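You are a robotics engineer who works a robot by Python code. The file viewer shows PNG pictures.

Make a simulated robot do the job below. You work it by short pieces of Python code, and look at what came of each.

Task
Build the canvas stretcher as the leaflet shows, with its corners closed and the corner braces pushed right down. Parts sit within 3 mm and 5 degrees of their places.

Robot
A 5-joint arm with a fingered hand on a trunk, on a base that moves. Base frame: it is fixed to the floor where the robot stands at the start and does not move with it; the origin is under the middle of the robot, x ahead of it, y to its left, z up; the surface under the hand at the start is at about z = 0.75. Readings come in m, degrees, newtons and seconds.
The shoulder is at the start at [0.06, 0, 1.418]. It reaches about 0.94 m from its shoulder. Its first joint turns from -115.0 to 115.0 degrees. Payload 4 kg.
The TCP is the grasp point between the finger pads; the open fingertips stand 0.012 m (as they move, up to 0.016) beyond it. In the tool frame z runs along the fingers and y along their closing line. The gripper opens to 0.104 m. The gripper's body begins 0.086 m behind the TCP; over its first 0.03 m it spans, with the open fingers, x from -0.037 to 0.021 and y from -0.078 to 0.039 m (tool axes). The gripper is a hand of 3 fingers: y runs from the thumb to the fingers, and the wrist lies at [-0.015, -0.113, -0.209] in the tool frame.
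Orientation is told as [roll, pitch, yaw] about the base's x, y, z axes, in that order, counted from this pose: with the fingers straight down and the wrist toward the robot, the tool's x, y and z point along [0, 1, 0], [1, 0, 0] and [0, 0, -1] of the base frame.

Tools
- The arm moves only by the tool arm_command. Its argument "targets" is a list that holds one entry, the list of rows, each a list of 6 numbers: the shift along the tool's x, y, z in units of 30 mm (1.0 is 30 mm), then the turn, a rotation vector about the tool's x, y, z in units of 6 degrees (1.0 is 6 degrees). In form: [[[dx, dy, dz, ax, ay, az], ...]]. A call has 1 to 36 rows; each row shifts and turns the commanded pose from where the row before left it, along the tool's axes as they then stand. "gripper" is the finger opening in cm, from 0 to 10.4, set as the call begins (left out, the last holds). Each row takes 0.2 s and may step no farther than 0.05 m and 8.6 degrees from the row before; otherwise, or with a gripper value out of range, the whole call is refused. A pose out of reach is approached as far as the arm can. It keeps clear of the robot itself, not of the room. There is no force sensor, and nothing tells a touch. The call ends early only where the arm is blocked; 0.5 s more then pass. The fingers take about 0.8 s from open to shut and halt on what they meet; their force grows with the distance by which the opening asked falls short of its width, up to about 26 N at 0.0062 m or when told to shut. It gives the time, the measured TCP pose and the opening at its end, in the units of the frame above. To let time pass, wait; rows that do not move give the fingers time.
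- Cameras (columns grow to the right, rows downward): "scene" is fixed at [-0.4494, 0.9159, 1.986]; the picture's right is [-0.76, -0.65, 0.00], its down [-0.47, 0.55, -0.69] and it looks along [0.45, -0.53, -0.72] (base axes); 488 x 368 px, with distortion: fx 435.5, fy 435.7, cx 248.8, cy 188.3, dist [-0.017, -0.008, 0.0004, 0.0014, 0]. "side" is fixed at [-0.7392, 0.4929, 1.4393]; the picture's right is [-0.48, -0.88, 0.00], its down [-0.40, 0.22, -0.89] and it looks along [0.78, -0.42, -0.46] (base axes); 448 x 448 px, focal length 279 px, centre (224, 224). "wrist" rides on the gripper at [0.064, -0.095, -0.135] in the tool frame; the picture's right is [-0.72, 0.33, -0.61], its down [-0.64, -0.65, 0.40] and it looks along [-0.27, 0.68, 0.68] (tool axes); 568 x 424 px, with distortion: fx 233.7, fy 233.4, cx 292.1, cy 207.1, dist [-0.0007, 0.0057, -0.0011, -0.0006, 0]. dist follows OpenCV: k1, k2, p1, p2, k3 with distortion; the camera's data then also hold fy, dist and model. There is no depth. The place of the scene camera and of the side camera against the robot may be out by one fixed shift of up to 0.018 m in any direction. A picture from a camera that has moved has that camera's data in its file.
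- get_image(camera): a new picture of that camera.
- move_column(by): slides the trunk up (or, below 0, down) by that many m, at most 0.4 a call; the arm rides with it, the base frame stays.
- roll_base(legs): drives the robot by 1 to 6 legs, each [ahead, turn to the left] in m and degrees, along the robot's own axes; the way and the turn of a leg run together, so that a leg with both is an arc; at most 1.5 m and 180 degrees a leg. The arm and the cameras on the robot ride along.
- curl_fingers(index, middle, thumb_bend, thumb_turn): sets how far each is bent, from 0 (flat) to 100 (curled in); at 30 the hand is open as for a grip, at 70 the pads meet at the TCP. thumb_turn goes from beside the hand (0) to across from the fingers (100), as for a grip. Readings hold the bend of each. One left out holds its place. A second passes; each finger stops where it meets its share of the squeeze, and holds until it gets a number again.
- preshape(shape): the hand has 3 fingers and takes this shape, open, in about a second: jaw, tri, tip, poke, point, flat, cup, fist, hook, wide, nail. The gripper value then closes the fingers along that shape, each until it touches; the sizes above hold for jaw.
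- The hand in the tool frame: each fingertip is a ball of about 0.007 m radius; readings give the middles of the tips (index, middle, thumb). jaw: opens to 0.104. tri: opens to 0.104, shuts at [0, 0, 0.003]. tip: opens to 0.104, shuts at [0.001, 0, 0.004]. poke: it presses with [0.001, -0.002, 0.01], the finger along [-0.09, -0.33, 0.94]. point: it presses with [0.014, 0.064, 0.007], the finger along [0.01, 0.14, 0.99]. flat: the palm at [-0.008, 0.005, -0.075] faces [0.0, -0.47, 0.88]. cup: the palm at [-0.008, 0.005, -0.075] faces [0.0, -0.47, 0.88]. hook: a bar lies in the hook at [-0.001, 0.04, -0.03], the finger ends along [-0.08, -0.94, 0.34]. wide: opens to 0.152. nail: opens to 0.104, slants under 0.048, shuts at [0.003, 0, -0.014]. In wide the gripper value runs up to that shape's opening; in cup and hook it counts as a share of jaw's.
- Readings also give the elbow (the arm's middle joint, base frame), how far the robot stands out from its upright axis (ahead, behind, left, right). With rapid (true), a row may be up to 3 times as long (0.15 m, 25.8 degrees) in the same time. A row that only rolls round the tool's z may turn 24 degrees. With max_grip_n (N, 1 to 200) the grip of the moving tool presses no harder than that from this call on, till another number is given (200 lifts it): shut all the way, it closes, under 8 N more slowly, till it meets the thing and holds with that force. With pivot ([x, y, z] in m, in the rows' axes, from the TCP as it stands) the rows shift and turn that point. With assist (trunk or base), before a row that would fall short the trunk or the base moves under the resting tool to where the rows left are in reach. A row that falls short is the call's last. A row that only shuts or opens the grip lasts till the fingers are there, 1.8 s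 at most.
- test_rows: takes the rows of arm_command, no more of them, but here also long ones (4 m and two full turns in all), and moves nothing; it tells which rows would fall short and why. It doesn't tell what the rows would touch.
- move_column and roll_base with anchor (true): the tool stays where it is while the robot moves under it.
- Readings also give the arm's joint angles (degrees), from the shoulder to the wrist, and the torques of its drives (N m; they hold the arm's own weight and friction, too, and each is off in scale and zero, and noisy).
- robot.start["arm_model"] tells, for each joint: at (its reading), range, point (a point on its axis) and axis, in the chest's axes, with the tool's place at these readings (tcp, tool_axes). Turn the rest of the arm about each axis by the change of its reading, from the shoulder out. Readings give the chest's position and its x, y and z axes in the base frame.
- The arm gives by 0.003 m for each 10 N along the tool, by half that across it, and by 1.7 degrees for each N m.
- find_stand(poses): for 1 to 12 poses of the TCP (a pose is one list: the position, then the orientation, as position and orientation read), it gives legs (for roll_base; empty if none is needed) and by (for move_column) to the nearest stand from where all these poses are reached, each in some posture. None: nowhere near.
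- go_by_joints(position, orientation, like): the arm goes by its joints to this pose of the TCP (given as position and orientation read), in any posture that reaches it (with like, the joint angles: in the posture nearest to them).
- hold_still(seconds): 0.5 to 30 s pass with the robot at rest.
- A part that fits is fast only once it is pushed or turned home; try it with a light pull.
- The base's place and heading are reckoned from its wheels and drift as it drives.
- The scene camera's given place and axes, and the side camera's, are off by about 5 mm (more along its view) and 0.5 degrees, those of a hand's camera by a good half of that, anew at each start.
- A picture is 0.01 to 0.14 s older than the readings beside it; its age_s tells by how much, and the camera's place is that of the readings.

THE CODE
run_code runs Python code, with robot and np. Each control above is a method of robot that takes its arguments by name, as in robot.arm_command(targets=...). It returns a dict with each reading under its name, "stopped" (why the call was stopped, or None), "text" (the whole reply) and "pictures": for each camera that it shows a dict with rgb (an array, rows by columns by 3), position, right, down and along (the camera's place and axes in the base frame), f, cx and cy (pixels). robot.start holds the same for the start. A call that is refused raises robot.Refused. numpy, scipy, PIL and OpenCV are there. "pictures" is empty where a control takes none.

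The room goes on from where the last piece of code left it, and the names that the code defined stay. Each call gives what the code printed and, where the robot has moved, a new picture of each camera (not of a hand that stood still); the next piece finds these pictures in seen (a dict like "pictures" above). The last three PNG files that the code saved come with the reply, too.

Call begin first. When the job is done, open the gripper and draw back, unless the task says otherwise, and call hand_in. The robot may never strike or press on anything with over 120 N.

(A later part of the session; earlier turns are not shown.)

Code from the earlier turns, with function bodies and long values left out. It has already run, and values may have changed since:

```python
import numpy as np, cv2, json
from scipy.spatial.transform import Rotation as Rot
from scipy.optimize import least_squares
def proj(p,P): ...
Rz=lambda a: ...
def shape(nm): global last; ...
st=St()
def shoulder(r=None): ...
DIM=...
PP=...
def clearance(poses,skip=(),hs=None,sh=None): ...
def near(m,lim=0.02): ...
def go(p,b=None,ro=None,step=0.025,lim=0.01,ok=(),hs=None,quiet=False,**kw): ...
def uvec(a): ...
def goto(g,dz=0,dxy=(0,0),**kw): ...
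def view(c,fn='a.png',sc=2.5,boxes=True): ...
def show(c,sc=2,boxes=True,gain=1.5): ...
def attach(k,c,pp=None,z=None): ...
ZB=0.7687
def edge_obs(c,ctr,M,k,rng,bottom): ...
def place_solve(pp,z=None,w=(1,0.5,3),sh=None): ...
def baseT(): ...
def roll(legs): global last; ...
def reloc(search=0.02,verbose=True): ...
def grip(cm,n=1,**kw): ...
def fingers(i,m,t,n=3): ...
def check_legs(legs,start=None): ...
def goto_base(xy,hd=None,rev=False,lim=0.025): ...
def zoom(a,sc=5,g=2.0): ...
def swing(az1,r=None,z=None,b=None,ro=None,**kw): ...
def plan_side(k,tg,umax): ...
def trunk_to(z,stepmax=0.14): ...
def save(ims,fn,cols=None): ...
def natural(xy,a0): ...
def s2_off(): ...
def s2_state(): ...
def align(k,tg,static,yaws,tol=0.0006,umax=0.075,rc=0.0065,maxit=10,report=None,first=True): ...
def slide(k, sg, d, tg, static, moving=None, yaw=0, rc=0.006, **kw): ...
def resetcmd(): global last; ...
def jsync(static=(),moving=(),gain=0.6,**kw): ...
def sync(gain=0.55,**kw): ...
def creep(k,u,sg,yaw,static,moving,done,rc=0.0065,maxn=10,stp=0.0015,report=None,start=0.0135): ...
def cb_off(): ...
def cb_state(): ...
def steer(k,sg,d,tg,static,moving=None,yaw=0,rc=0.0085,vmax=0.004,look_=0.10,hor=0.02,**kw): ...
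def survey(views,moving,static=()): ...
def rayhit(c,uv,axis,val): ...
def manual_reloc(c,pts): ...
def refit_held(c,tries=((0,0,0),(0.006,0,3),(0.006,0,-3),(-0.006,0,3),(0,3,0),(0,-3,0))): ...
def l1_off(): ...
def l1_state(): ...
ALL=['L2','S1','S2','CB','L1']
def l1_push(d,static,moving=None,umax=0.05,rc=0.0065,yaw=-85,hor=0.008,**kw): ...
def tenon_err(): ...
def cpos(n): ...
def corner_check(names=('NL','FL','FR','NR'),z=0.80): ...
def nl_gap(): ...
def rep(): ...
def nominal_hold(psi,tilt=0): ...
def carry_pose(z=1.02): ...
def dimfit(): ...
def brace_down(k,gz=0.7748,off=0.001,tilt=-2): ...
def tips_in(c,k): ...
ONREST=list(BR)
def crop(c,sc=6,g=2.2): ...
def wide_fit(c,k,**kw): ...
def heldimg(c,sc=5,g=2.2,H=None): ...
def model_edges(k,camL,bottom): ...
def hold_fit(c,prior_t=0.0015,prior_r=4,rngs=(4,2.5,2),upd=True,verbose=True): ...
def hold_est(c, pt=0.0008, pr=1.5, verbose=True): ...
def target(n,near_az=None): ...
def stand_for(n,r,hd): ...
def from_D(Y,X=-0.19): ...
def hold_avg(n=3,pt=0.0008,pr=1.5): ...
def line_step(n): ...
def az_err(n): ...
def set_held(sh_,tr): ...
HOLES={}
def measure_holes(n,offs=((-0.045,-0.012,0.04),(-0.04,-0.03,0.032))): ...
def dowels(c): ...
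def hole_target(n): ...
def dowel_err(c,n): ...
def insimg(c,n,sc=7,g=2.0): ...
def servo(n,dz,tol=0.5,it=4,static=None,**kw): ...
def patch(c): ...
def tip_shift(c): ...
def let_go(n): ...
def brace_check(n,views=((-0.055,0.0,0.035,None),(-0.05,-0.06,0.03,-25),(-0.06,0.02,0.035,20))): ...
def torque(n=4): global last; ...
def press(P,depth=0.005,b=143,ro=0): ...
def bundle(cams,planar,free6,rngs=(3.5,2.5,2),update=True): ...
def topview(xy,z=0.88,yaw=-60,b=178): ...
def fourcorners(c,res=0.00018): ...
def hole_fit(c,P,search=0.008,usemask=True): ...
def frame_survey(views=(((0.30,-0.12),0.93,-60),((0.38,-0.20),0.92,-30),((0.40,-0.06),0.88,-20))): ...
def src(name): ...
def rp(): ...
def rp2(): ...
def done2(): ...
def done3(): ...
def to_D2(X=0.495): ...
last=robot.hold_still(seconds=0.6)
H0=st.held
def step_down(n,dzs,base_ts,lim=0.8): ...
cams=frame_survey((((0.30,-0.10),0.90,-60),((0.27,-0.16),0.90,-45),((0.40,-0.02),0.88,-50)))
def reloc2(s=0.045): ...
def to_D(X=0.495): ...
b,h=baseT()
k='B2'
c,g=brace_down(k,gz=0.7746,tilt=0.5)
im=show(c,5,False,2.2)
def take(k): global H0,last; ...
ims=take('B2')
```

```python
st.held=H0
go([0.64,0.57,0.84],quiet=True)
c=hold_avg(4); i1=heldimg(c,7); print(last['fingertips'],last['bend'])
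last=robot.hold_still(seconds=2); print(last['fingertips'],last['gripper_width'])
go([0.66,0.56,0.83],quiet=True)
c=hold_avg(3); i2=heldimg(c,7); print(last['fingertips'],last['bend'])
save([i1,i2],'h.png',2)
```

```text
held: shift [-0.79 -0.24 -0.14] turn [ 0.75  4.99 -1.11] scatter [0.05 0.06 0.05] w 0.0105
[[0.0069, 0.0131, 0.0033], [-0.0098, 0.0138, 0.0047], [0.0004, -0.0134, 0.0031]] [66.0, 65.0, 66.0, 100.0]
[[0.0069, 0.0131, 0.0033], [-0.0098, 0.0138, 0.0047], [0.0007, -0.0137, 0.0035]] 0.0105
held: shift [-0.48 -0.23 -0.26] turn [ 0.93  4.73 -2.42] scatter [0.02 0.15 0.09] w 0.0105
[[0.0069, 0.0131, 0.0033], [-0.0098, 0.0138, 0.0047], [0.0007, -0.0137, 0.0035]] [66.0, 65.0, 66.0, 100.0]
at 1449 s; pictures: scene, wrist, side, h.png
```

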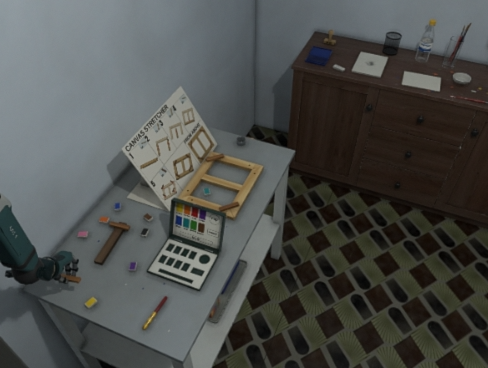

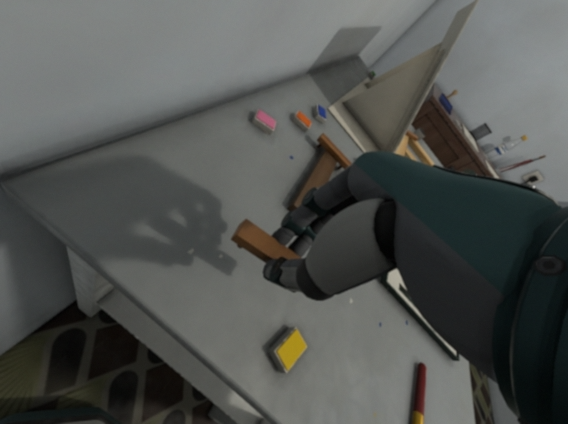

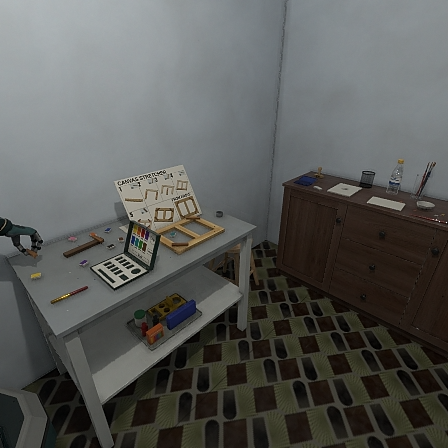

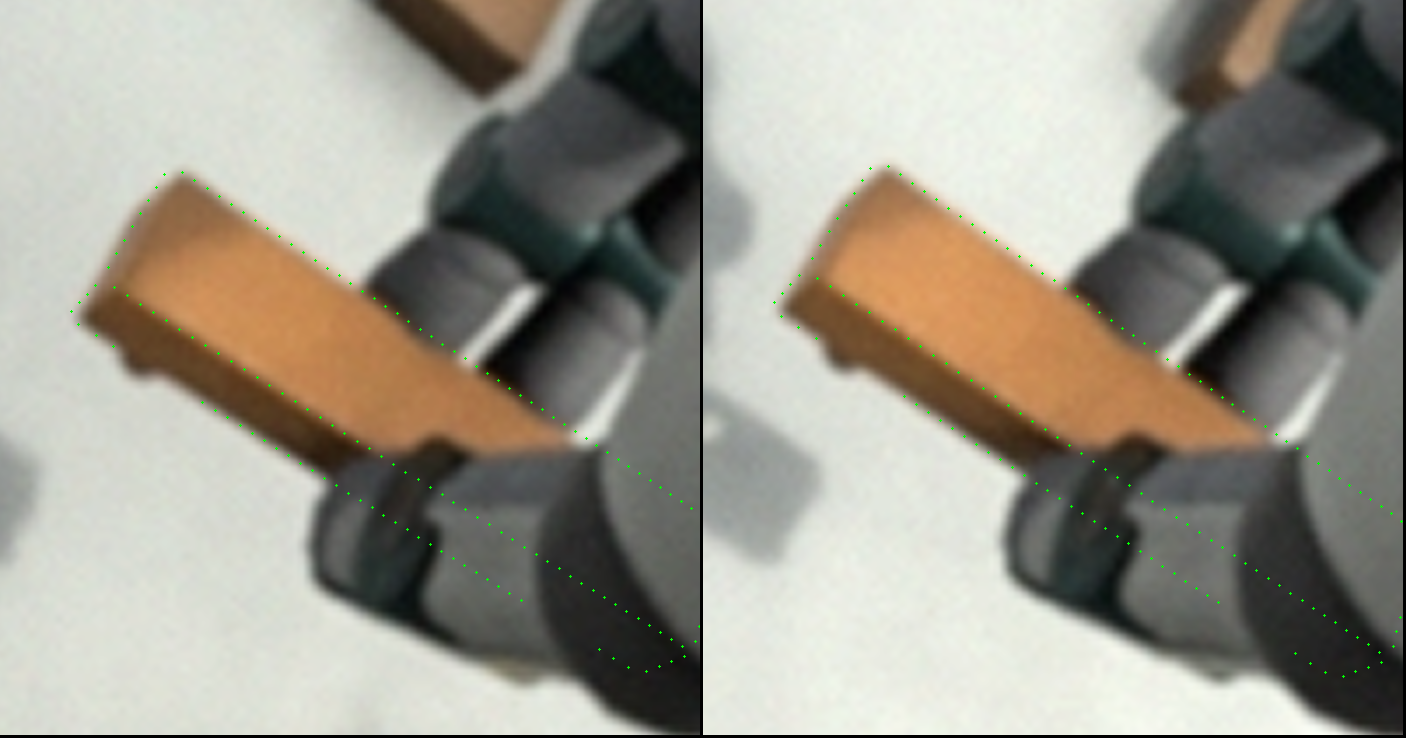

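```python
set_held([-0.3,0,0.1],[0,0.8,-0.4])
for n in('NR','FL'):
    t=target(n); print(n,'az %.1f b %.1f'%(t[3],t[4]),'W',np.round(t[2],3),[np.round(stand_for(n,r,0),3) for r in(0.42,0.45,0.55,0.6,0.65)])
    print(near(clearance([(t[0],t[1])]),0.04))
src('check_legs'); src('legs_to'); src('column')
```

```text
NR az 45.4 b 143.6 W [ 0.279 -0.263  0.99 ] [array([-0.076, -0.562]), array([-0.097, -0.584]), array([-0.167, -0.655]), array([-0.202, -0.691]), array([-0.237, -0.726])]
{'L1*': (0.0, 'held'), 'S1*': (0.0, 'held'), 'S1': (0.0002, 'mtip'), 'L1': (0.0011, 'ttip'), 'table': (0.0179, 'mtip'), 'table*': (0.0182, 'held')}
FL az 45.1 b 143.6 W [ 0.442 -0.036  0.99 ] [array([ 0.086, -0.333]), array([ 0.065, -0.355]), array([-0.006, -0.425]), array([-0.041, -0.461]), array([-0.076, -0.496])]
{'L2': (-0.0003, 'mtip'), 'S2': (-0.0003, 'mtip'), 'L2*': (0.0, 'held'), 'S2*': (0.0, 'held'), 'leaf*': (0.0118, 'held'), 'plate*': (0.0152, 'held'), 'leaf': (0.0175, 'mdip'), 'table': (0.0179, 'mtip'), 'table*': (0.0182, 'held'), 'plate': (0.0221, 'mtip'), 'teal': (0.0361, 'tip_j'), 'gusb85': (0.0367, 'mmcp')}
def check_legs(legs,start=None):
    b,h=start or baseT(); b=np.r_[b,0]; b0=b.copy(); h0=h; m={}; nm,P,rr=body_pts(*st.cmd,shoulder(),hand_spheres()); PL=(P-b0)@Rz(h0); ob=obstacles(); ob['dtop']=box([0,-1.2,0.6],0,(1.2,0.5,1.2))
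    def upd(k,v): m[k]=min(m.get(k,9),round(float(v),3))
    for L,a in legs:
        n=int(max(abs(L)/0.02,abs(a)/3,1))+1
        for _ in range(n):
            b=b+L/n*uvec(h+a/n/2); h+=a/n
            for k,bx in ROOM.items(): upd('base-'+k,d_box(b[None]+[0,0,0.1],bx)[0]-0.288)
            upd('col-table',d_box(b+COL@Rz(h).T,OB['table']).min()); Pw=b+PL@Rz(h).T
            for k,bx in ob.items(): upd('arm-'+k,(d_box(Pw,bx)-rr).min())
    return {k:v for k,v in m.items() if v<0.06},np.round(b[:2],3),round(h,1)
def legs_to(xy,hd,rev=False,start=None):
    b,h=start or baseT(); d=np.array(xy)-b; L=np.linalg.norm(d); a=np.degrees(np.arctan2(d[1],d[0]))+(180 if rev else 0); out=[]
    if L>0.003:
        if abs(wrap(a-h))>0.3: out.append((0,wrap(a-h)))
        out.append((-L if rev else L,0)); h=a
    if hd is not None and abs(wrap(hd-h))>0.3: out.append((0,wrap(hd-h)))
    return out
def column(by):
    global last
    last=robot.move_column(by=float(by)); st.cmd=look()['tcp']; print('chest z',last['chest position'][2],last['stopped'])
at 1449 s; pictures: none, as the robot has not moved
```

```python
n='FL'; b=stand_for(n,0.615,0); print(b)
from_D(b[1])
print(baseT()); swing(35,0.47,1.02,148,0,quiet=True)
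c=reloc2(); print(baseT(),line_step(n),az_err(n))
hold_fit(c,0.0008,1.0,(4,2.5,2),False)
save([show(c,2)],'v.png'); save([heldimg(c,7)],'h.png')
```

```text
[-0.0515 -0.4715]
plan [[-0.688, 0.0]] ({}, array([-0.19 ,  0.997]), np.float64(0.7))
base [-0.207  0.992] 1.1
reset None [-0.  -0.2 -0.1] [0. 0. 0.]
w 0.0108
plan [[0.0, -90.502], [1.463, 0.0], [0.0, 89.382]] ({'arm-dtop': -0.078}, array([-0.19 , -0.472]), np.float64(-0.0))
Traceback (most recent call last):
  File "code202", line 2, in <module>
    from_D(b[1])
    ~~~~~~^^^^^^
  File "code157", line 5, in from_D
    goto_base((X,Y),0,False); resetcmd(); print('w',last['gripper_width'])
    ~~~~~~~~~^^^^^^^^^^^^^^^
  File "code69", line 5, in goto_base
    if m and min(m.values())<lim: raise ValueError('too close')
                                  ^^^^^^^^^^^^^^^^^^^^^^^^^^^^^
ValueError: too close
at 1466 s; pictures: scene, wrist, side
```

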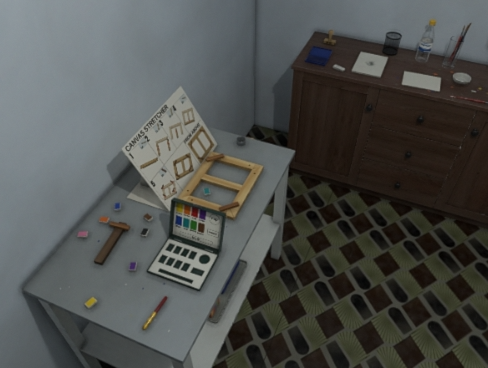

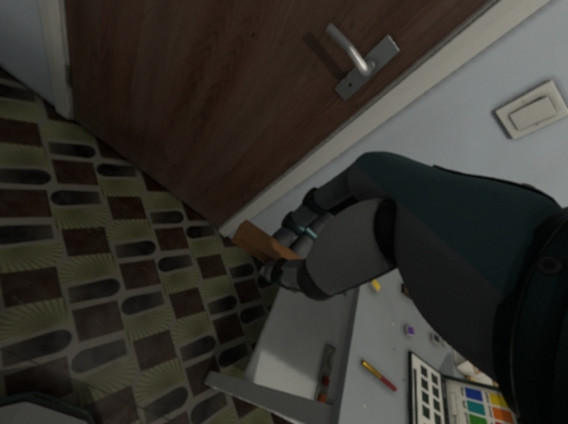

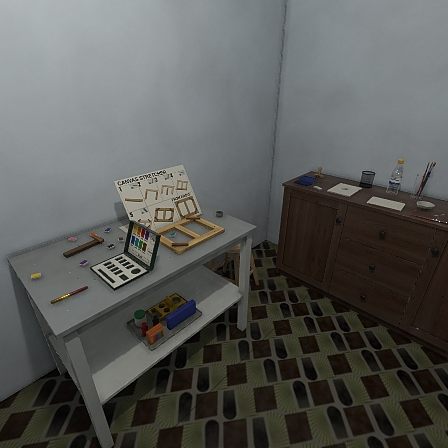

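```python
goto_base((-0.19,b[1]),0,True); resetcmd(); print('w',last['gripper_width'])
print(baseT()); swing(35,0.50,1.02,148,0,quiet=True)
c=reloc2(); print(baseT(),line_step(n),az_err(n))
hold_fit(c,0.0008,1.0,(4,2.5,2),False)
save([show(c,2)],'v.png'); save([heldimg(c,7)],'h.png')
```

```text
plan [[0.0, 89.498], [-1.463, 0.0], [0.0, -90.618]] ({}, array([-0.19 , -0.472]), np.float64(-0.0))
base [-0.206  0.992] 93.6
base [-0.206  0.992] 90.6
base [-0.176 -0.377] 91.3
base [-0.176 -0.378] -2.9
reset None [-0.2  0.1 -1.2] [0. 0. 0.]
w 0.0111
(array([-0.1764, -0.3777]), np.float64(-2.8920939067113256))
reloc [-33.6 -11.9   0.3] [0.06 0.02 0.22] 14 0.18
reloc [-0.4 -0.2  0.6] [ 0.05 -0.    0.02] 15 0.12
reset None [-0.3 -1.1 -0.2] [0. 0. 0.]
(array([-0.2092, -0.3916]), np.float64(-2.647049140344542)) 0.22446020306399608 (np.float64(-13.898553328436549), np.float64(0.6919753500087231))
held vs first: shift [ 0.01 -1.08 -0.02] turn [ 0.5  2.3 -1. ] n 52 med 0.10 sd [0.39 0.3  0.72 0.64 1.35 0.85] w 0.0111
at 1488 s; pictures: scene, wrist, side, v.png, h.png
```

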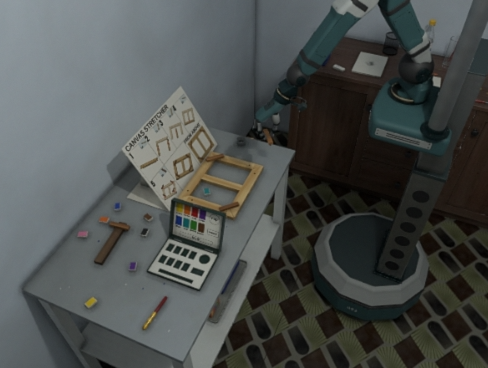

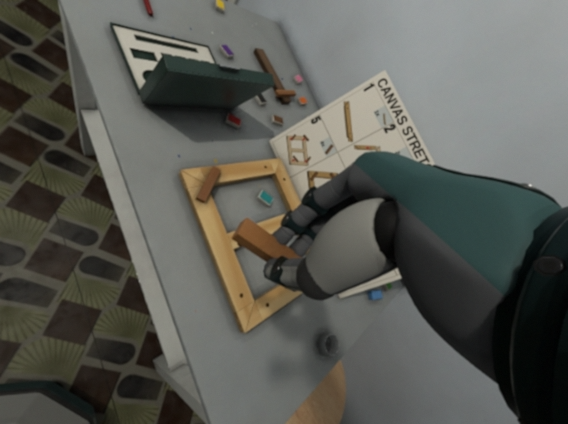

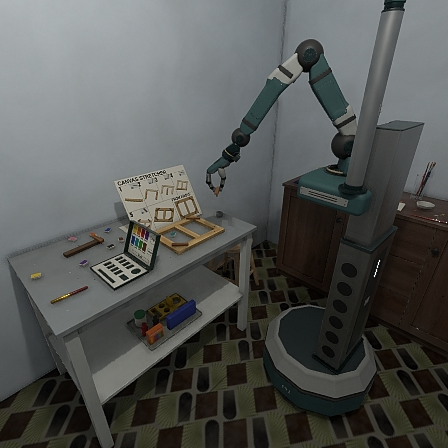

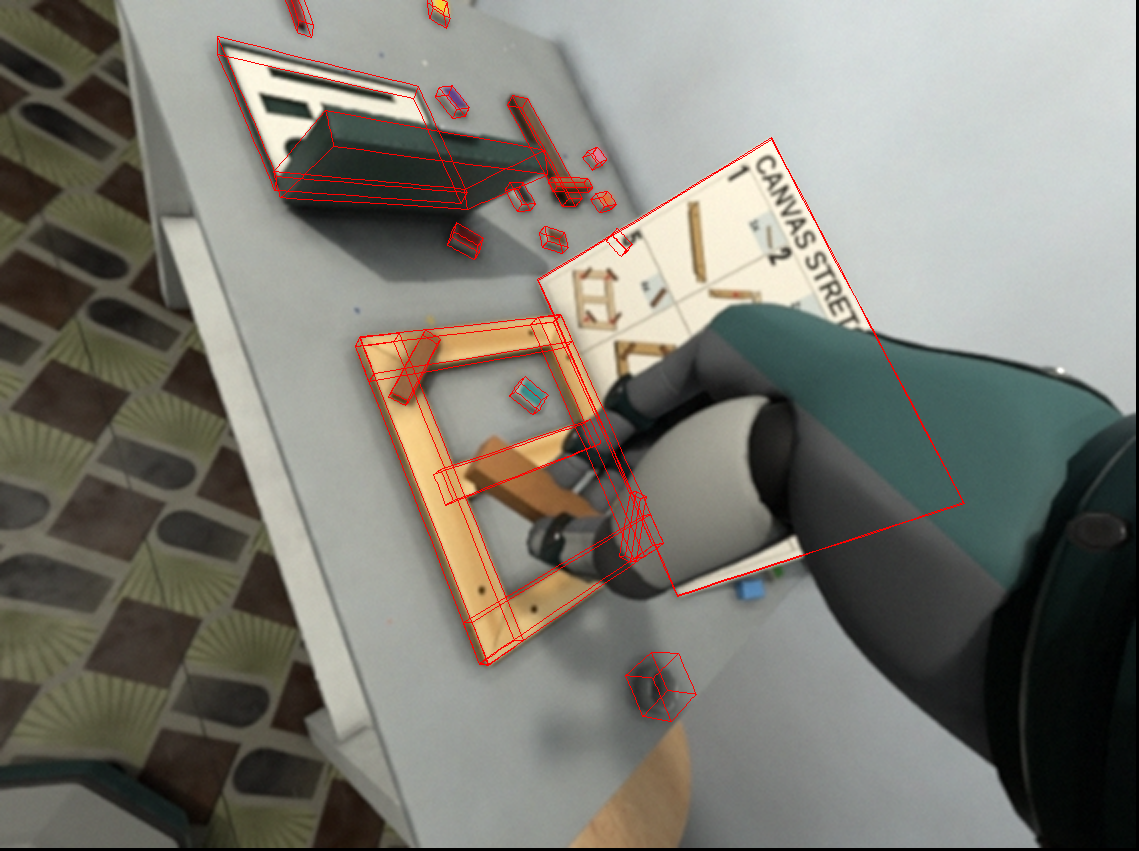

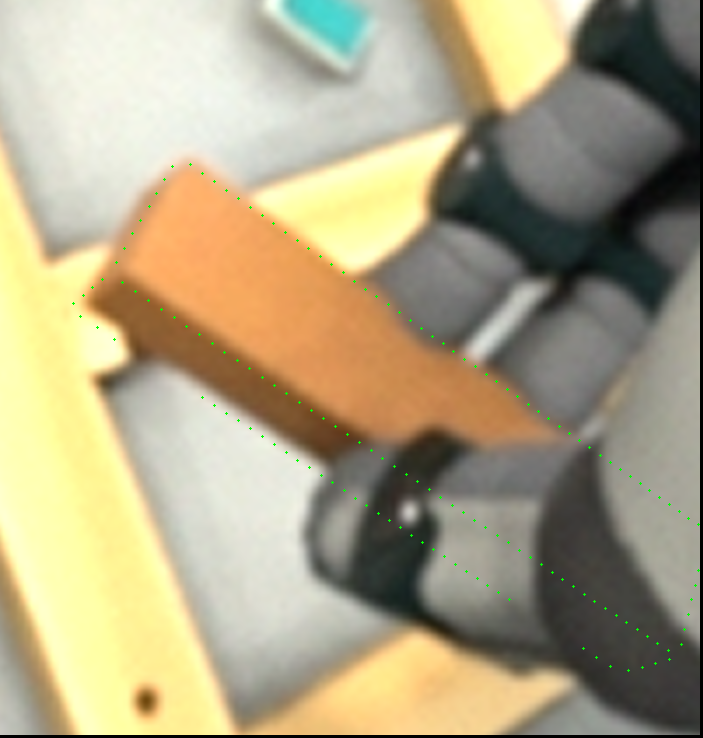

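```python
b=stand_for(n,0.615,-25); print(b)
swing(55,0.47,1.02,148,0,quiet=True)
goto_base(b,None,False); swing(42,0.55,1.0,146,0,quiet=True); c=reloc2(0.02); print(baseT(),line_step(n),az_err(n))
if abs(line_step(n))>0.003:
    print(check_legs([(line_step(n),0)])); roll([(line_step(n),0)]); c=reloc2(0.012); print(baseT(),line_step(n),az_err(n))
t=target(n); g=place_solve(t[5],ZB+0.005,(1,1,2)); print(g['b'],g['ro'],g['az'],g['err'],g['q'])
for dz in(0,0.02,0.05,0.1):
    print(dz,near(clearance([(g['p']+[0,0,dz],g['R'])]),0.035))
for ox,oy,dz in((-0.045,-0.012,0.04),(-0.06,-0.012,0.035),(-0.02,-0.05,0.035),(-0.035,-0.04,0.035),(0,-0.06,0.03)):
    d=ox*uvec(t[3]+90)+oy*uvec(t[3]); print(ox,oy,near(clearance([(g['p']+d+[0,0,dz],g['R'])]),0.035))
```

```text
[-0.0459 -0.4461]
plan [[0.0, -15.769], [0.172, 0.0]] ({'base-FR': 0.014}, array([-0.046, -0.446]), np.float64(-18.4))
Traceback (most recent call last):
  File "code204", line 3, in <module>
    goto_base(b,None,False); swing(42,0.55,1.0,146,0,quiet=True); c=reloc2(0.02); print(baseT(),line_step(n),az_err(n))
    ~~~~~~~~~^^^^^^^^^^^^^^
  File "code69", line 5, in goto_base
    if m and min(m.values())<lim: raise ValueError('too close')
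                                  ^^^^^^^^^^^^^^^^^^^^^^^^^^^^^
ValueError: too close
at 1490 s; pictures: scene, wrist, side
```

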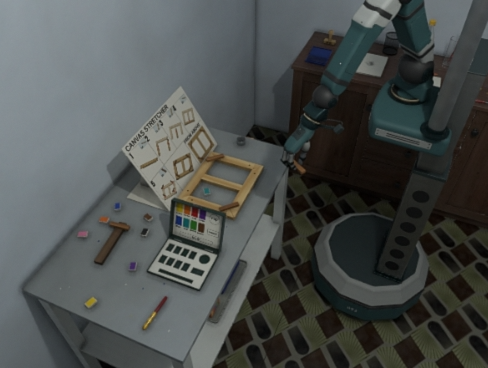

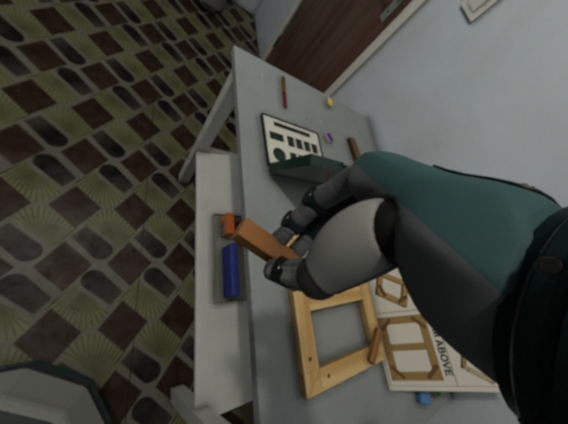

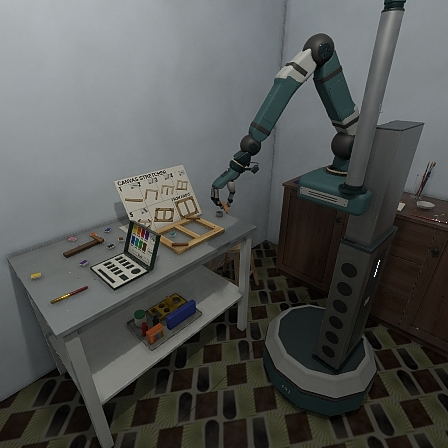

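```python
b=stand_for(n,0.645,-28); print(b)
goto_base(b,None,False); resetcmd(); swing(42,0.55,1.0,146,0,quiet=True)
trunk_to(1.165); resetcmd()
c=reloc2(0.02); print(baseT(),shoulder(),line_step(n),az_err(n))
if abs(line_step(n))>0.003:
    print(check_legs([(line_step(n),0)])); roll([(line_step(n),0)]); c=reloc2(0.012); print(baseT(),line_step(n),az_err(n))
t=target(n); g=place_solve(t[5],ZB+0.005,(1,1,2)); print(g['b'],g['ro'],g['az'],g['err'],g['q'])
for dz in(0,0.02,0.05,0.1):
    print(dz,near(clearance([(g['p']+[0,0,dz],g['R'])]),0.035))
for ox,oy,dz in((-0.045,-0.012,0.04),(-0.06,-0.012,0.035),(-0.02,-0.05,0.035),(-0.035,-0.04,0.035),(0,-0.06,0.03)):
    d=ox*uvec(t[3]+90)+oy*uvec(t[3]); print(ox,oy,near(clearance([(g['p']+d+[0,0,dz],g['R'])]),0.035))
```

```text
[-0.0656 -0.4646]
plan [[0.0, -24.262], [0.161, 0.0]] ({'base-FR': 0.039}, array([-0.066, -0.465]), np.float64(-26.9))
base [-0.209 -0.391] -27.3
base [-0.066 -0.466] -27.4
reset None [-0.4  0.3  0.2] [0. 0. 0.]
chest z 1.1651 None
reset None [0.1 0.1 1. ] [0. 0. 0.]
reloc [-2.   4.4 -0.5] [0.13 0.06 0.41] 18 0.2
reloc [ 0.1 -0.1 -0.7] [0.15 0.06 0.  ] 20 0.19
reset None [-0.  -1.1 -0.7] [0. 0. 0.]
(array([-0.0655, -0.4651]), np.float64(-27.003716398136856)) [-0.012  -0.4924  1.1651] -0.00016999742832996226 (np.float64(0.014388693074693037), np.float64(0.6442769322733131))
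143.55902947970404 2.9616301805440086 45.139658416104474 [-0.0001 -0.0074  0.0013] [-72.1434  81.6672   0.      46.128    0.      15.7638   2.9616]
0 {'L2': (-0.0003, 'mtip'), 'S2': (-0.0003, 'mtip'), 'L2*': (0.0, 'held'), 'S2*': (0.0, 'held'), 'leaf*': (0.0118, 'held'), 'plate*': (0.0152, 'held'), 'leaf': (0.0175, 'mdip'), 'table': (0.0179, 'mtip'), 'table*': (0.0182, 'held'), 'plate': (0.0221, 'mtip')}
0.02 {'L2': (0.0197, 'mtip'), 'S2': (0.0197, 'mtip'), 'L2*': (0.02, 'held'), 'S2*': (0.02, 'held'), 'leaf*': (0.0218, 'held'), 'leaf': (0.0275, 'mdip'), 'plate*': (0.0346, 'held')}
0.05 {}
0.1 {}
-0.045 -0.012 {'leaf*': (0.0117, 'held'), 'leaf': (0.0174, 'mdip')}
-0.06 -0.012 {'leaf*': (0.0, 'held'), 'leaf': (0.0058, 'mdip')}
-0.02 -0.05 {}
-0.035 -0.04 {'leaf*': (0.0325, 'held'), 'L2': (0.0347, 'mtip')}
0 -0.06 {'S2*': (0.032, 'held'), 'L2*': (0.0321, 'held'), 'teal*': (0.0347, 'held')}
at 1501 s; pictures: scene, wrist, side
```

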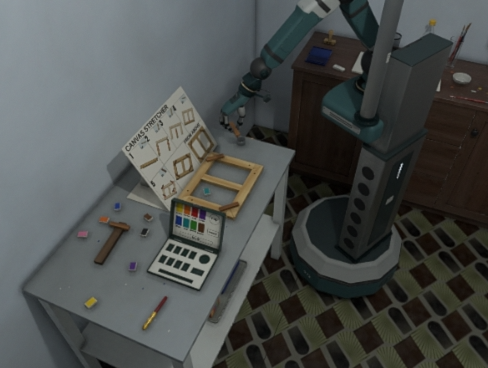

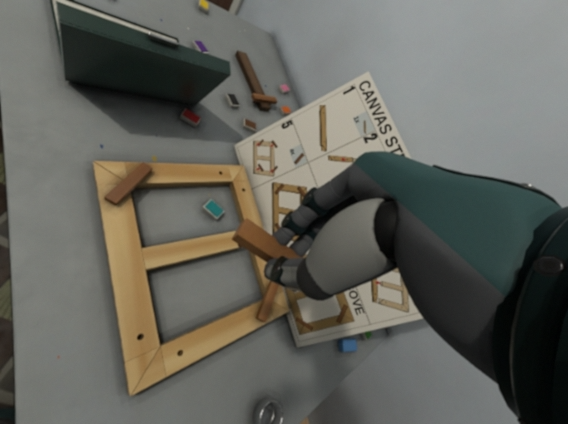

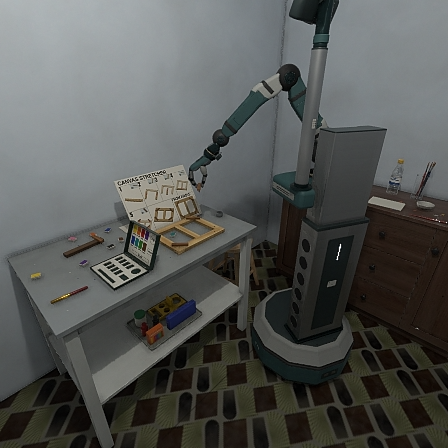

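```python
d=-0.05*uvec(t[3]+90)-0.09*uvec(t[3])
goto(g,0.09,d[:2],quiet=True); c=jsync(['CB'],['L1','S2','L2','S1'],update=False)
c=measure_holes(n,((-0.055,-0.08,0.04),(-0.03,-0.08,0.035),(-0.05,-0.05,0.045)))
print(HOLES[n]); hold_fit(c,0.0008,1.0,(3,2,2),False)
save([show(c,2)],'v.png'); save([heldimg(c,7)],'h.png')
```

```text
cam [-0.3  0.3 -0. ] lm 16 | CB n94 h0 m0.23; L1 n29 h0 m0.19 (0.3243 -0.0597 -89.66); S2 n97 h1 m0.17 (0.4254 0.0739 -179.81); L2 n120 h1 m0.16 (0.5287 -0.0573 90.67); S1 n17 h0 m0.34 (0.4286 -0.1897 0.12);
cam [ 0.2  1.1 -0.5] lm 17 | L2 n95 h1 m0.10; S1 n0 h0 m9.00; S2 n91 h1 m0.11; CB n71 h0 m0.09; L1 n0 h0 m9.00;
L2 S2 holes [0.5284 0.0363] [0.4899 0.0737] d [ 38.05 -37.77] dist 53.61
cam [-1.   0.6 -0.2] lm 13 | L2 n82 h1 m0.17; S1 n0 h0 m9.00; S2 n97 h1 m0.13; CB n69 h0 m0.20; L1 n24 h0 m0.34;
L2 S2 holes [0.5281 0.0363] [0.4897 0.0738] d [ 38.03 -37.84] dist 53.64
cam [-0.5  0.5  0.4] lm 15 | L2 n99 h1 m0.17; S1 n0 h0 m9.00; S2 n82 h1 m0.09; CB n62 h0 m0.11; L1 n0 h0 m9.00;
L2 S2 holes [0.5282 0.0366] [0.4898 0.0737] d [ 38.08 -37.52] dist 53.45
vs model [[0.25, 0.03], [0.02, 0.12]]
[[0.5282 0.0364 0.7687]
 [0.4898 0.0737 0.7687]]
held vs first: shift [ 0.29 -1.01 -0.06] turn [0.9 1.4 0.1] n 50 med 0.11 sd [0.39 0.28 0.67 0.7  0.98 0.7 ] w 0.0111
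at 1506 s; pictures: scene, wrist, side, v.png, h.png
```

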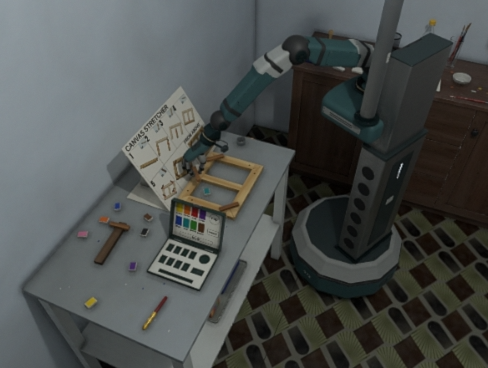

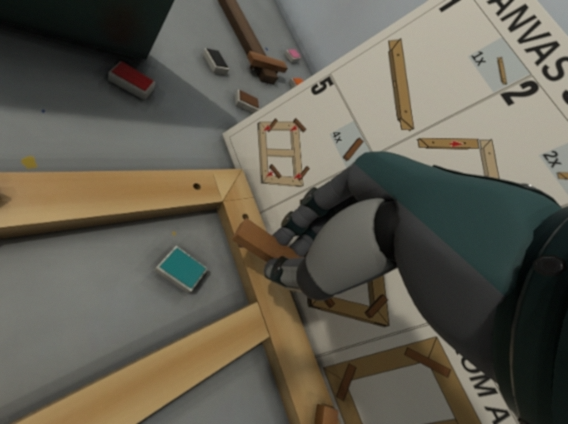

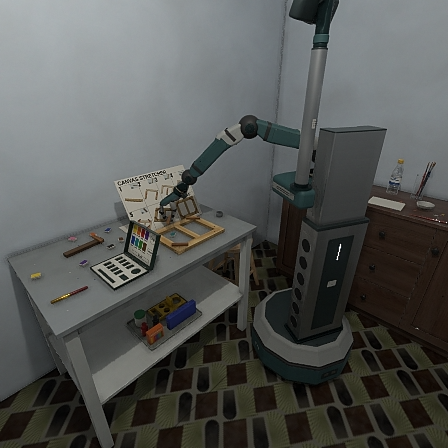

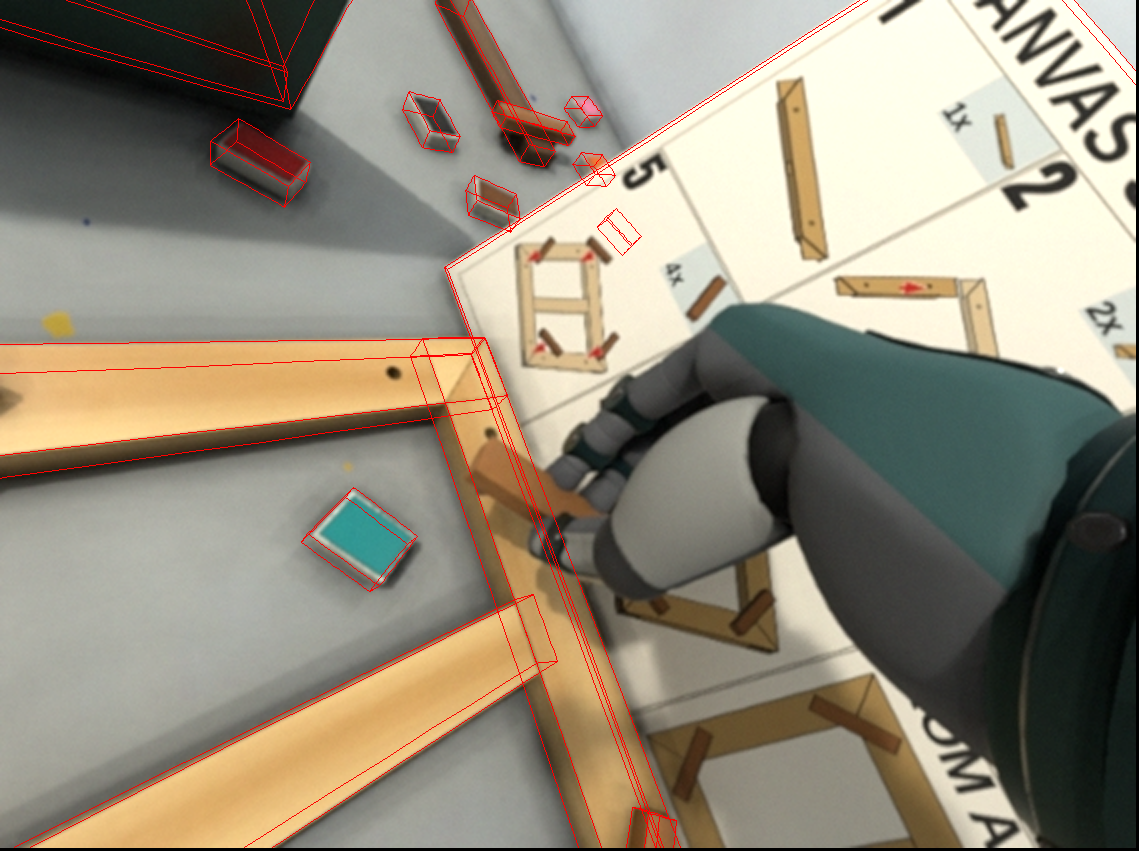

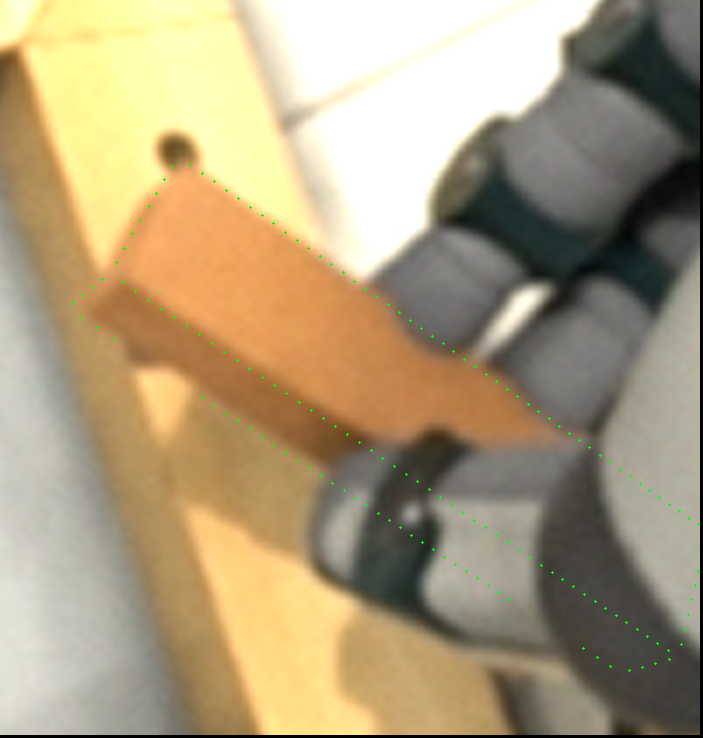

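```python
def hold_upd(c,upd=True,py=1.5,verbose=True):
    k,hp,hR=st.held; p,R=c['tcp']; x=np.zeros(4)
    def pose_(x): return p+R@(hp+hR@[x[0],x[1],0]),R@hR@Rz(np.degrees(x[2]))
    for rng in(3,2):
        ctr,M=pose_(x); e=edge_obs(c,ctr,M,k,rng,True)
        P=np.array([o[0] for o in e]); N=np.array([o[1] for o in e]); U=np.array([o[2] for o in e])
        inner=P*[1,0,0]; inner[:,0]=np.clip(inner[:,0],-0.03,0.03)
        sg=np.sign(((proj(c,ctr+P@M.T)-proj(c,ctr+inner@M.T))*N).sum(1))
        cam=M.T@(c['position']-ctr); crease=(np.abs(P[:,2]-0.005)<1e-4)&(np.abs(P[:,1]-np.sign(cam[1])*DIM[k][1]/2)<1e-4); sg[crease]=0
        def f(x):
            ctr,M=pose_(x); return np.r_[(((proj(c,ctr+P@M.T)-U)*N).sum(1)-sg*x[3])/0.35,x[0]/0.0007,x[1]/0.001,x[2]/np.radians(py),(x[3]-0.3)/0.3]
        x=least_squares(f,x,loss='cauchy',f_scale=1.0,x_scale=[1e-3,1e-3,1e-2,1]).x
    if verbose: print('   in hand: slide',np.round(x[:2]*1000,2),'twist %.2f shrink %.2f n %d'%(np.degrees(x[2]),x[3],len(P)))
    if upd: st.held=(k,hp+hR@[x[0],x[1],0],hR@Rz(np.degrees(x[2])))
    return x
set_held([-0.1,-0.6,0],[0.3,0.8,-0.1])
hold_upd(c,False)
g=place_solve(hole_target(n),ZB+0.005,(1,1,2)); print(g['err'])
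goto(g,0.04,quiet=True,lim=0.004); c=jsync(ALL,verbose=False); hold_upd(c,False)
c=servo(n,0.024); i1=insimg(c,n); hold_upd(c,False)
c=servo(n,0.018); i2=insimg(c,n); hold_upd(c,False); print(tip_shift(c))
save([i1,i2],'h.png')
```

```text
in hand: slide [ 0.65 -0.36] twist 0.51 shrink 0.17 n 52
[-0.0015 -0.1195  0.021 ]
   in hand: slide [ 0.59 -0.39] twist 0.60 shrink 0.22 n 53
dowel tips - holes mm [[-1.2, -0.8, 10.8], [-1.1, -0.9, 10.7]]
dowel tips - holes mm [[-0.3, -0.2, 10.6], [-0.2, -0.2, 10.6]]
   in hand: slide [0.68 0.01] twist -0.14 shrink 0.16 n 50
dowel tips - holes mm [[0.4, 0.3, 3.9], [0.5, 0.2, 3.8]]
   in hand: slide [ 0.72 -0.03] twist -0.18 shrink 0.17 n 50
[-0.72 -0.66]
at 1509 s; pictures: scene, wrist, side, h.png
```

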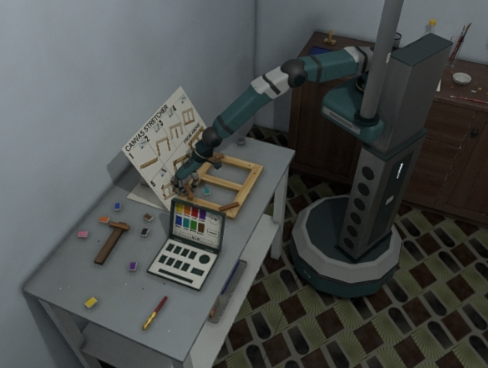

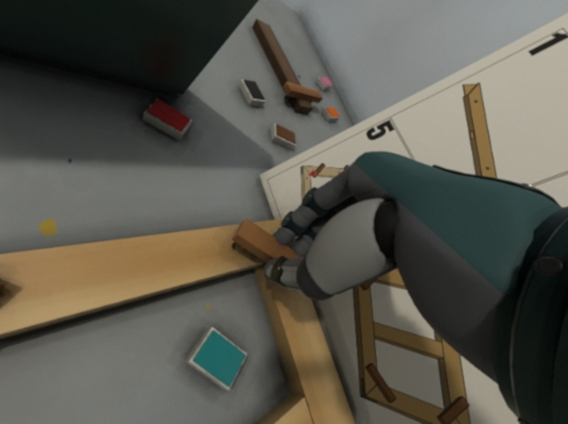

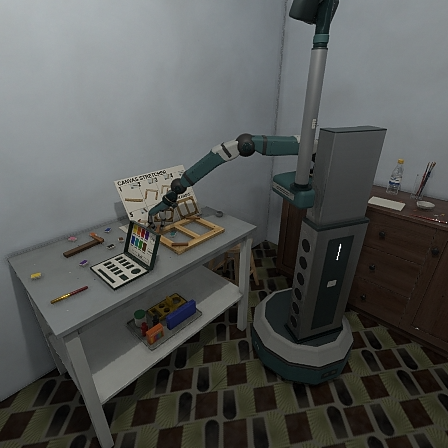

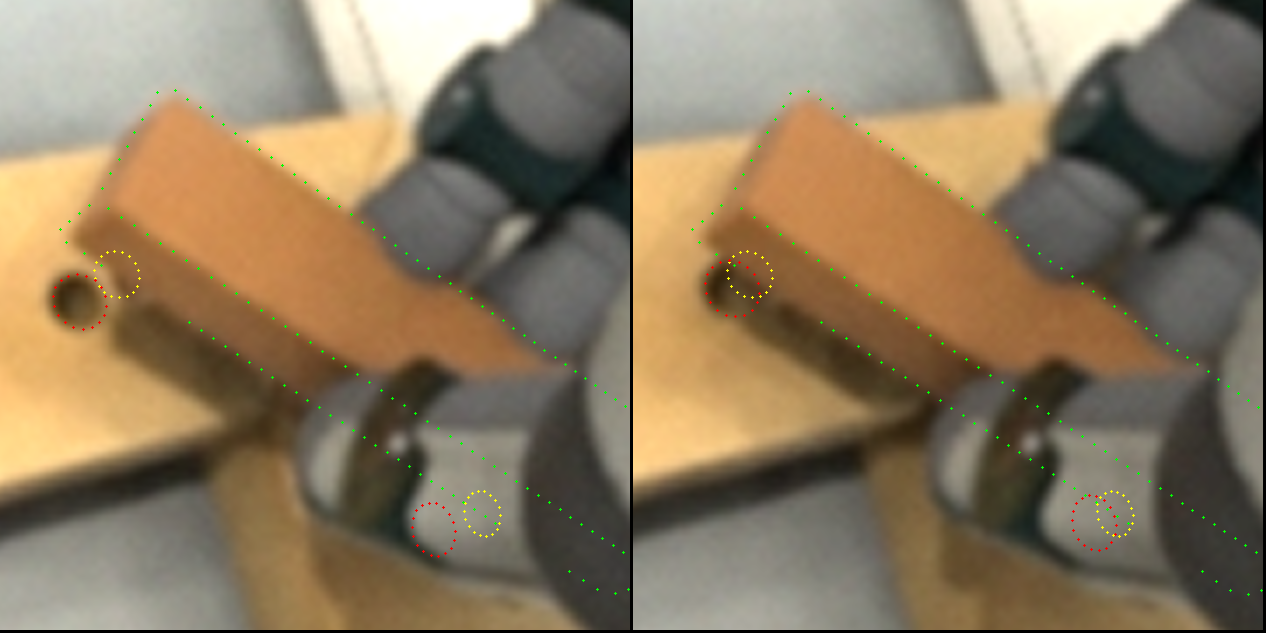

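```python
src('dowels'); src('edge_obs'); src('model_edges')
c=servo(n,0.034,it=1)
def outline(c,H,sc=12,g=1.7,win=(228,270,212,258),extra=True):
    k,hp,hR=H; p,R=c['tcp']; ctr=p+R@hp; M=R@hR; im=zoom(c['rgb'][win[2]:win[3],win[0]:win[1]],sc,g).copy(); h=np.array(DIM[k])/2
    to=lambda P:(proj(c,ctr+np.array(P)@M.T)+0.5-[win[0],win[2]])*sc
    import itertools
    V=np.array(list(itertools.product((-1,1),repeat=3)))*h
    for a in V:
        for b in V:
            if (np.sign(a)!=np.sign(b)).sum()==1 and tuple(a)<tuple(b):
                for u,v in to([a+(b-a)*t for t in np.linspace(0,1,int(np.linalg.norm(b-a)/0.0015)+1)]): cv2.circle(im,(int(u),int(v)),1,(0,255,0),-1)
    for u,v in to([[0.0269+0.00275*np.cos(a),0.00275*np.sin(a),-0.019] for a in np.linspace(0,6.28,18)]): cv2.circle(im,(int(u),int(v)),1,(0,0,255),-1)
    return im
k,hp,hR=st.held
save([outline(c,(k,hp+hR@[s,0,0],hR)) for s in(0,-0.001,-0.0017,-0.0024)],'h.png',2)
```

```text
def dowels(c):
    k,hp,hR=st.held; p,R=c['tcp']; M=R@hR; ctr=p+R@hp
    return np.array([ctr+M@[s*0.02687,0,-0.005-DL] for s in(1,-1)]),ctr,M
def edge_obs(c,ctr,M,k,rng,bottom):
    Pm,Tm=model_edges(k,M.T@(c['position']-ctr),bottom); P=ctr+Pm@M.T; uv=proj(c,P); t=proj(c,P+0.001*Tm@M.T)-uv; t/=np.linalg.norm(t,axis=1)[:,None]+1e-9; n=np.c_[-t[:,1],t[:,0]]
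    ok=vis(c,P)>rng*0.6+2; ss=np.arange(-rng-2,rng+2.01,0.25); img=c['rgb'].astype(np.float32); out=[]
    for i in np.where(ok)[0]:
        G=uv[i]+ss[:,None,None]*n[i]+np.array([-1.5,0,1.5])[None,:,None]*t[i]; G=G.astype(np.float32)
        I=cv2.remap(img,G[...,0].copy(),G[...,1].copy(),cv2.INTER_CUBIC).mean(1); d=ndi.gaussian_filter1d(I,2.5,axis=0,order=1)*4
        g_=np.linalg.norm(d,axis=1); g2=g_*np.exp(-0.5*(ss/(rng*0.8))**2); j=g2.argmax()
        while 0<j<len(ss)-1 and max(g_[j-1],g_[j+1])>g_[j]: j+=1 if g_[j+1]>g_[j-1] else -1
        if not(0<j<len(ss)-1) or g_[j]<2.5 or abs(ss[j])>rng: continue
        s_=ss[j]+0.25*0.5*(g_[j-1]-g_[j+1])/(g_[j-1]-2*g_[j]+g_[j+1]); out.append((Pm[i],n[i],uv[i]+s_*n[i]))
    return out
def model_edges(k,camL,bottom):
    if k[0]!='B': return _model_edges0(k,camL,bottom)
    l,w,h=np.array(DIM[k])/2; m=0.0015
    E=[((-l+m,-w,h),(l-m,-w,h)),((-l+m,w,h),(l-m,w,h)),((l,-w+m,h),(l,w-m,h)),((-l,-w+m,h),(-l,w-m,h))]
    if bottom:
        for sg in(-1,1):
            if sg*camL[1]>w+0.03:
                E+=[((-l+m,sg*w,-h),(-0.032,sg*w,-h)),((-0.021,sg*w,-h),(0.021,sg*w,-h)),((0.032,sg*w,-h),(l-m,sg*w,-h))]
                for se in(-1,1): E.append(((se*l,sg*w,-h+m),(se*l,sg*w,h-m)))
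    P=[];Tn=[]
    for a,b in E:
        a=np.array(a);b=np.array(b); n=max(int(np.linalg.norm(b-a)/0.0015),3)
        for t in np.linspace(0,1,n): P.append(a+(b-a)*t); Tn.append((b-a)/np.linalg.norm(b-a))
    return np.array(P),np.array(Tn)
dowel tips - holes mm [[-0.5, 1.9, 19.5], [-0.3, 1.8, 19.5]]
at 1510 s; pictures: scene, wrist, side, h.png
```

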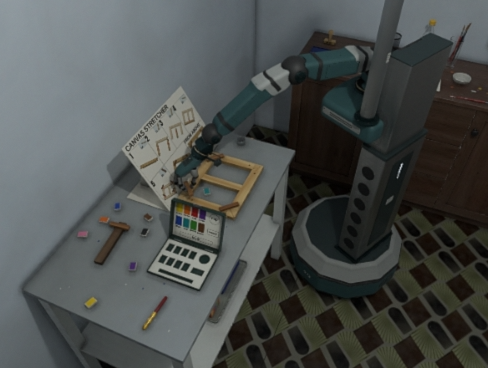

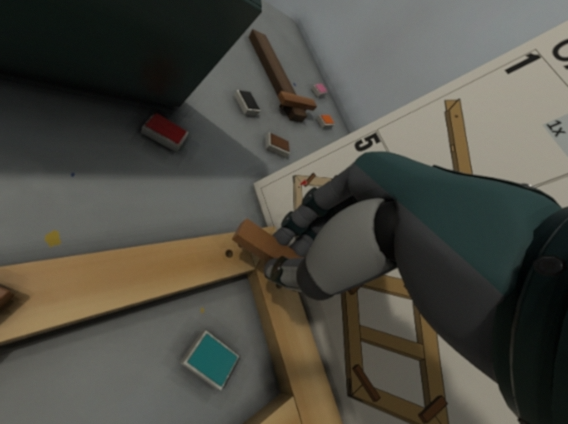

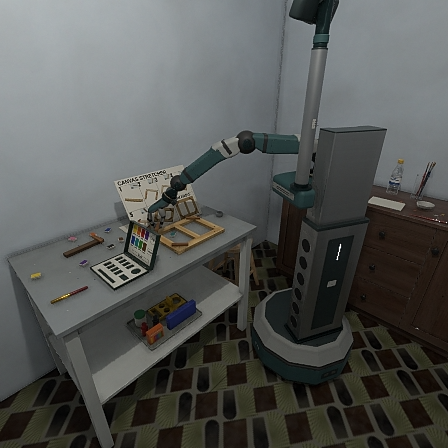

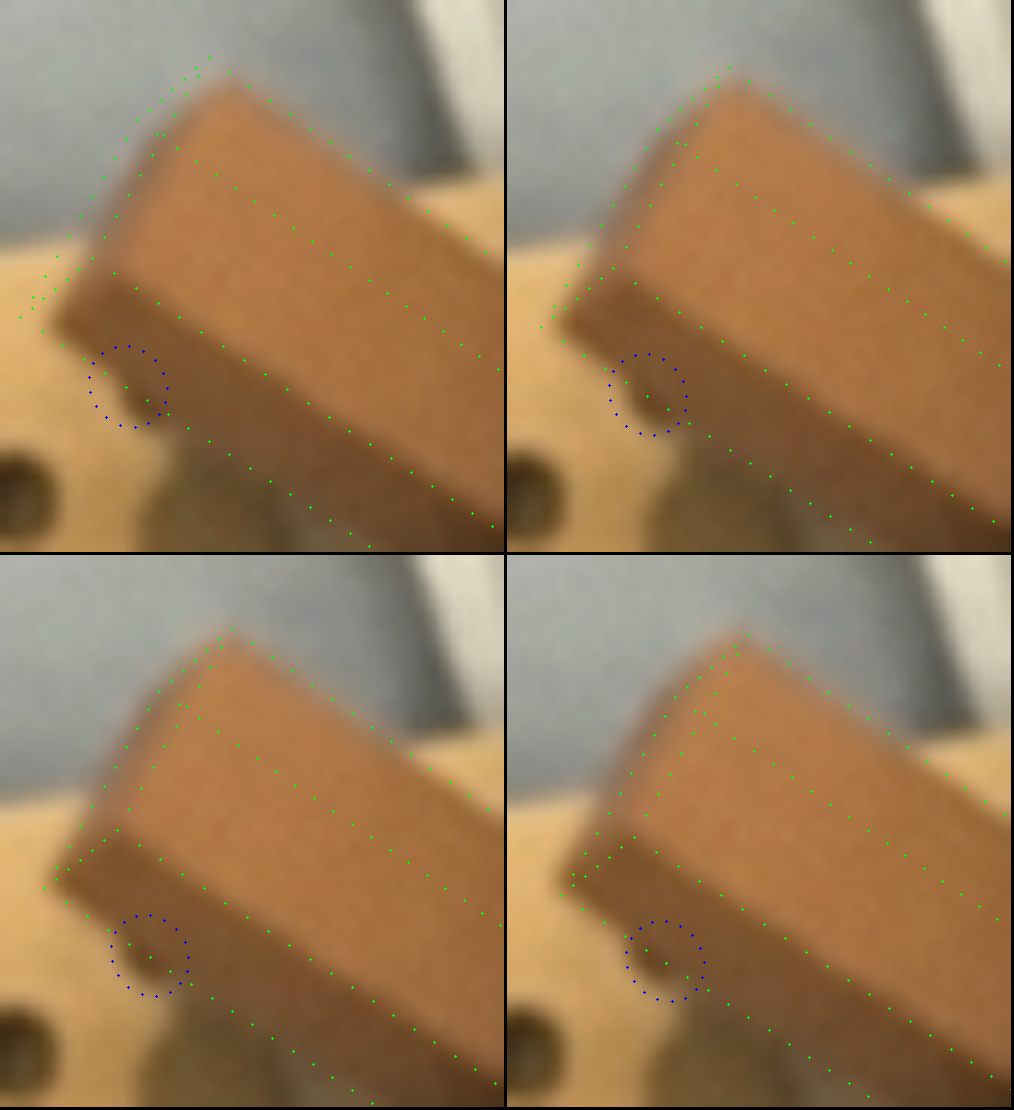

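```python
def hold_lat(c,upd=True,py=1.0,verbose=True):
    k,hp,hR=st.held; p,R=c['tcp']; x=np.zeros(3)
    def pose_(x): return p+R@(hp+hR@[0,x[0],0]),R@hR@Rz(np.degrees(x[1]))
    for rng in(3,2):
        ctr,M=pose_(x); e=[o for o in edge_obs(c,ctr,M,k,rng,True) if abs(o[0][0])<0.0365 and (o[0][2]>0 or True) and not(o[0][1]<0 and abs(o[0][0])<0.016)]
        P=np.array([o[0] for o in e]); N=np.array([o[1] for o in e]); U=np.array([o[2] for o in e]); inner=P*[1,0,0]
        sg=np.sign(((proj(c,ctr+P@M.T)-proj(c,ctr+inner@M.T))*N).sum(1))
        cam=M.T@(c['position']-ctr); crease=(P[:,2]>0)&(P[:,1]*cam[1]>0); sg[crease]=0
        def f(x):
            ctr,M=pose_(x); return np.r_[(((proj(c,ctr+P@M.T)-U)*N).sum(1)-sg*x[2])/0.35,x[0]/0.001,x[1]/np.radians(py),(x[2]-0.3)/0.3]
        x=least_squares(f,x,loss='cauchy',f_scale=1.0,x_scale=[1e-3,1e-2,1]).x
    if verbose: print('   in hand: across %.2f twist %.2f shrink %.2f n %d'%(x[0]*1000,np.degrees(x[1]),x[2],len(P)))
    if upd: st.held=(k,hp+hR@[0,x[0],0],hR@Rz(np.degrees(x[1])))
    return x
k,hp,hR=st.held; st.held=(k,hp+hR@[-0.0016,0,0],hR)
hold_lat(c,False)
c=servo(n,0.022); hold_lat(c,False)
c=servo(n,0.0175,tol=0.4); hold_lat(c,False); base_ts=tip_shift(c); print(base_ts); ims=[insimg(c,n)]
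c,im2=step_down(n,(0.0155,0.0135,0.0115),base_ts); hold_lat(c,False)
save(ims+im2,'h.png',2)
```

```text
in hand: across -0.45 twist 0.70 shrink 0.28 n 37
dowel tips - holes mm [[-0.2, -0.7, 7.5], [-0.0, -0.8, 7.4]]
dowel tips - holes mm [[-0.2, -0.7, 7.9], [-0.0, -0.8, 7.8]]
dowel tips - holes mm [[-0.6, 1.2, 8.3], [-0.4, 1.1, 8.3]]
dowel tips - holes mm [[-0.0, 0.5, 7.9], [0.1, 0.4, 7.8]]
   in hand: across -0.08 twist 0.03 shrink 0.17 n 37
dowel tips - holes mm [[-1.1, -1.1, 4.6], [-1.0, -1.2, 4.6]]
dowel tips - holes mm [[-0.4, 0.5, 3.2], [-0.2, 0.4, 3.1]]
dowel tips - holes mm [[0.9, 0.2, 4.3], [1.0, 0.1, 4.2]]
dowel tips - holes mm [[-0.7, -0.5, 3.7], [-0.6, -0.6, 3.6]]
   in hand: across -0.80 twist 0.29 shrink 0.33 n 39
[-1.7  -2.22]
dowel tips - holes mm [[0.4, 0.3, 2.0], [0.5, 0.1, 1.9]]
  dz 15.5 shift [-1.74 -2.22] w 0.0098
dowel tips - holes mm [[-0.2, 0.3, -0.9], [-0.0, 0.2, -1.1]]
  dz 13.5 shift [-2.02 -2.99] w 0.0098
dowel tips - holes mm [[-0.0, 0.6, -2.2], [0.1, 0.5, -2.3]]
  dz 11.5 shift [-2.1  -2.61] w 0.0103
   in hand: across -0.62 twist -0.24 shrink 0.21 n 37
at 1517 s; pictures: scene, wrist, side, h.png
```

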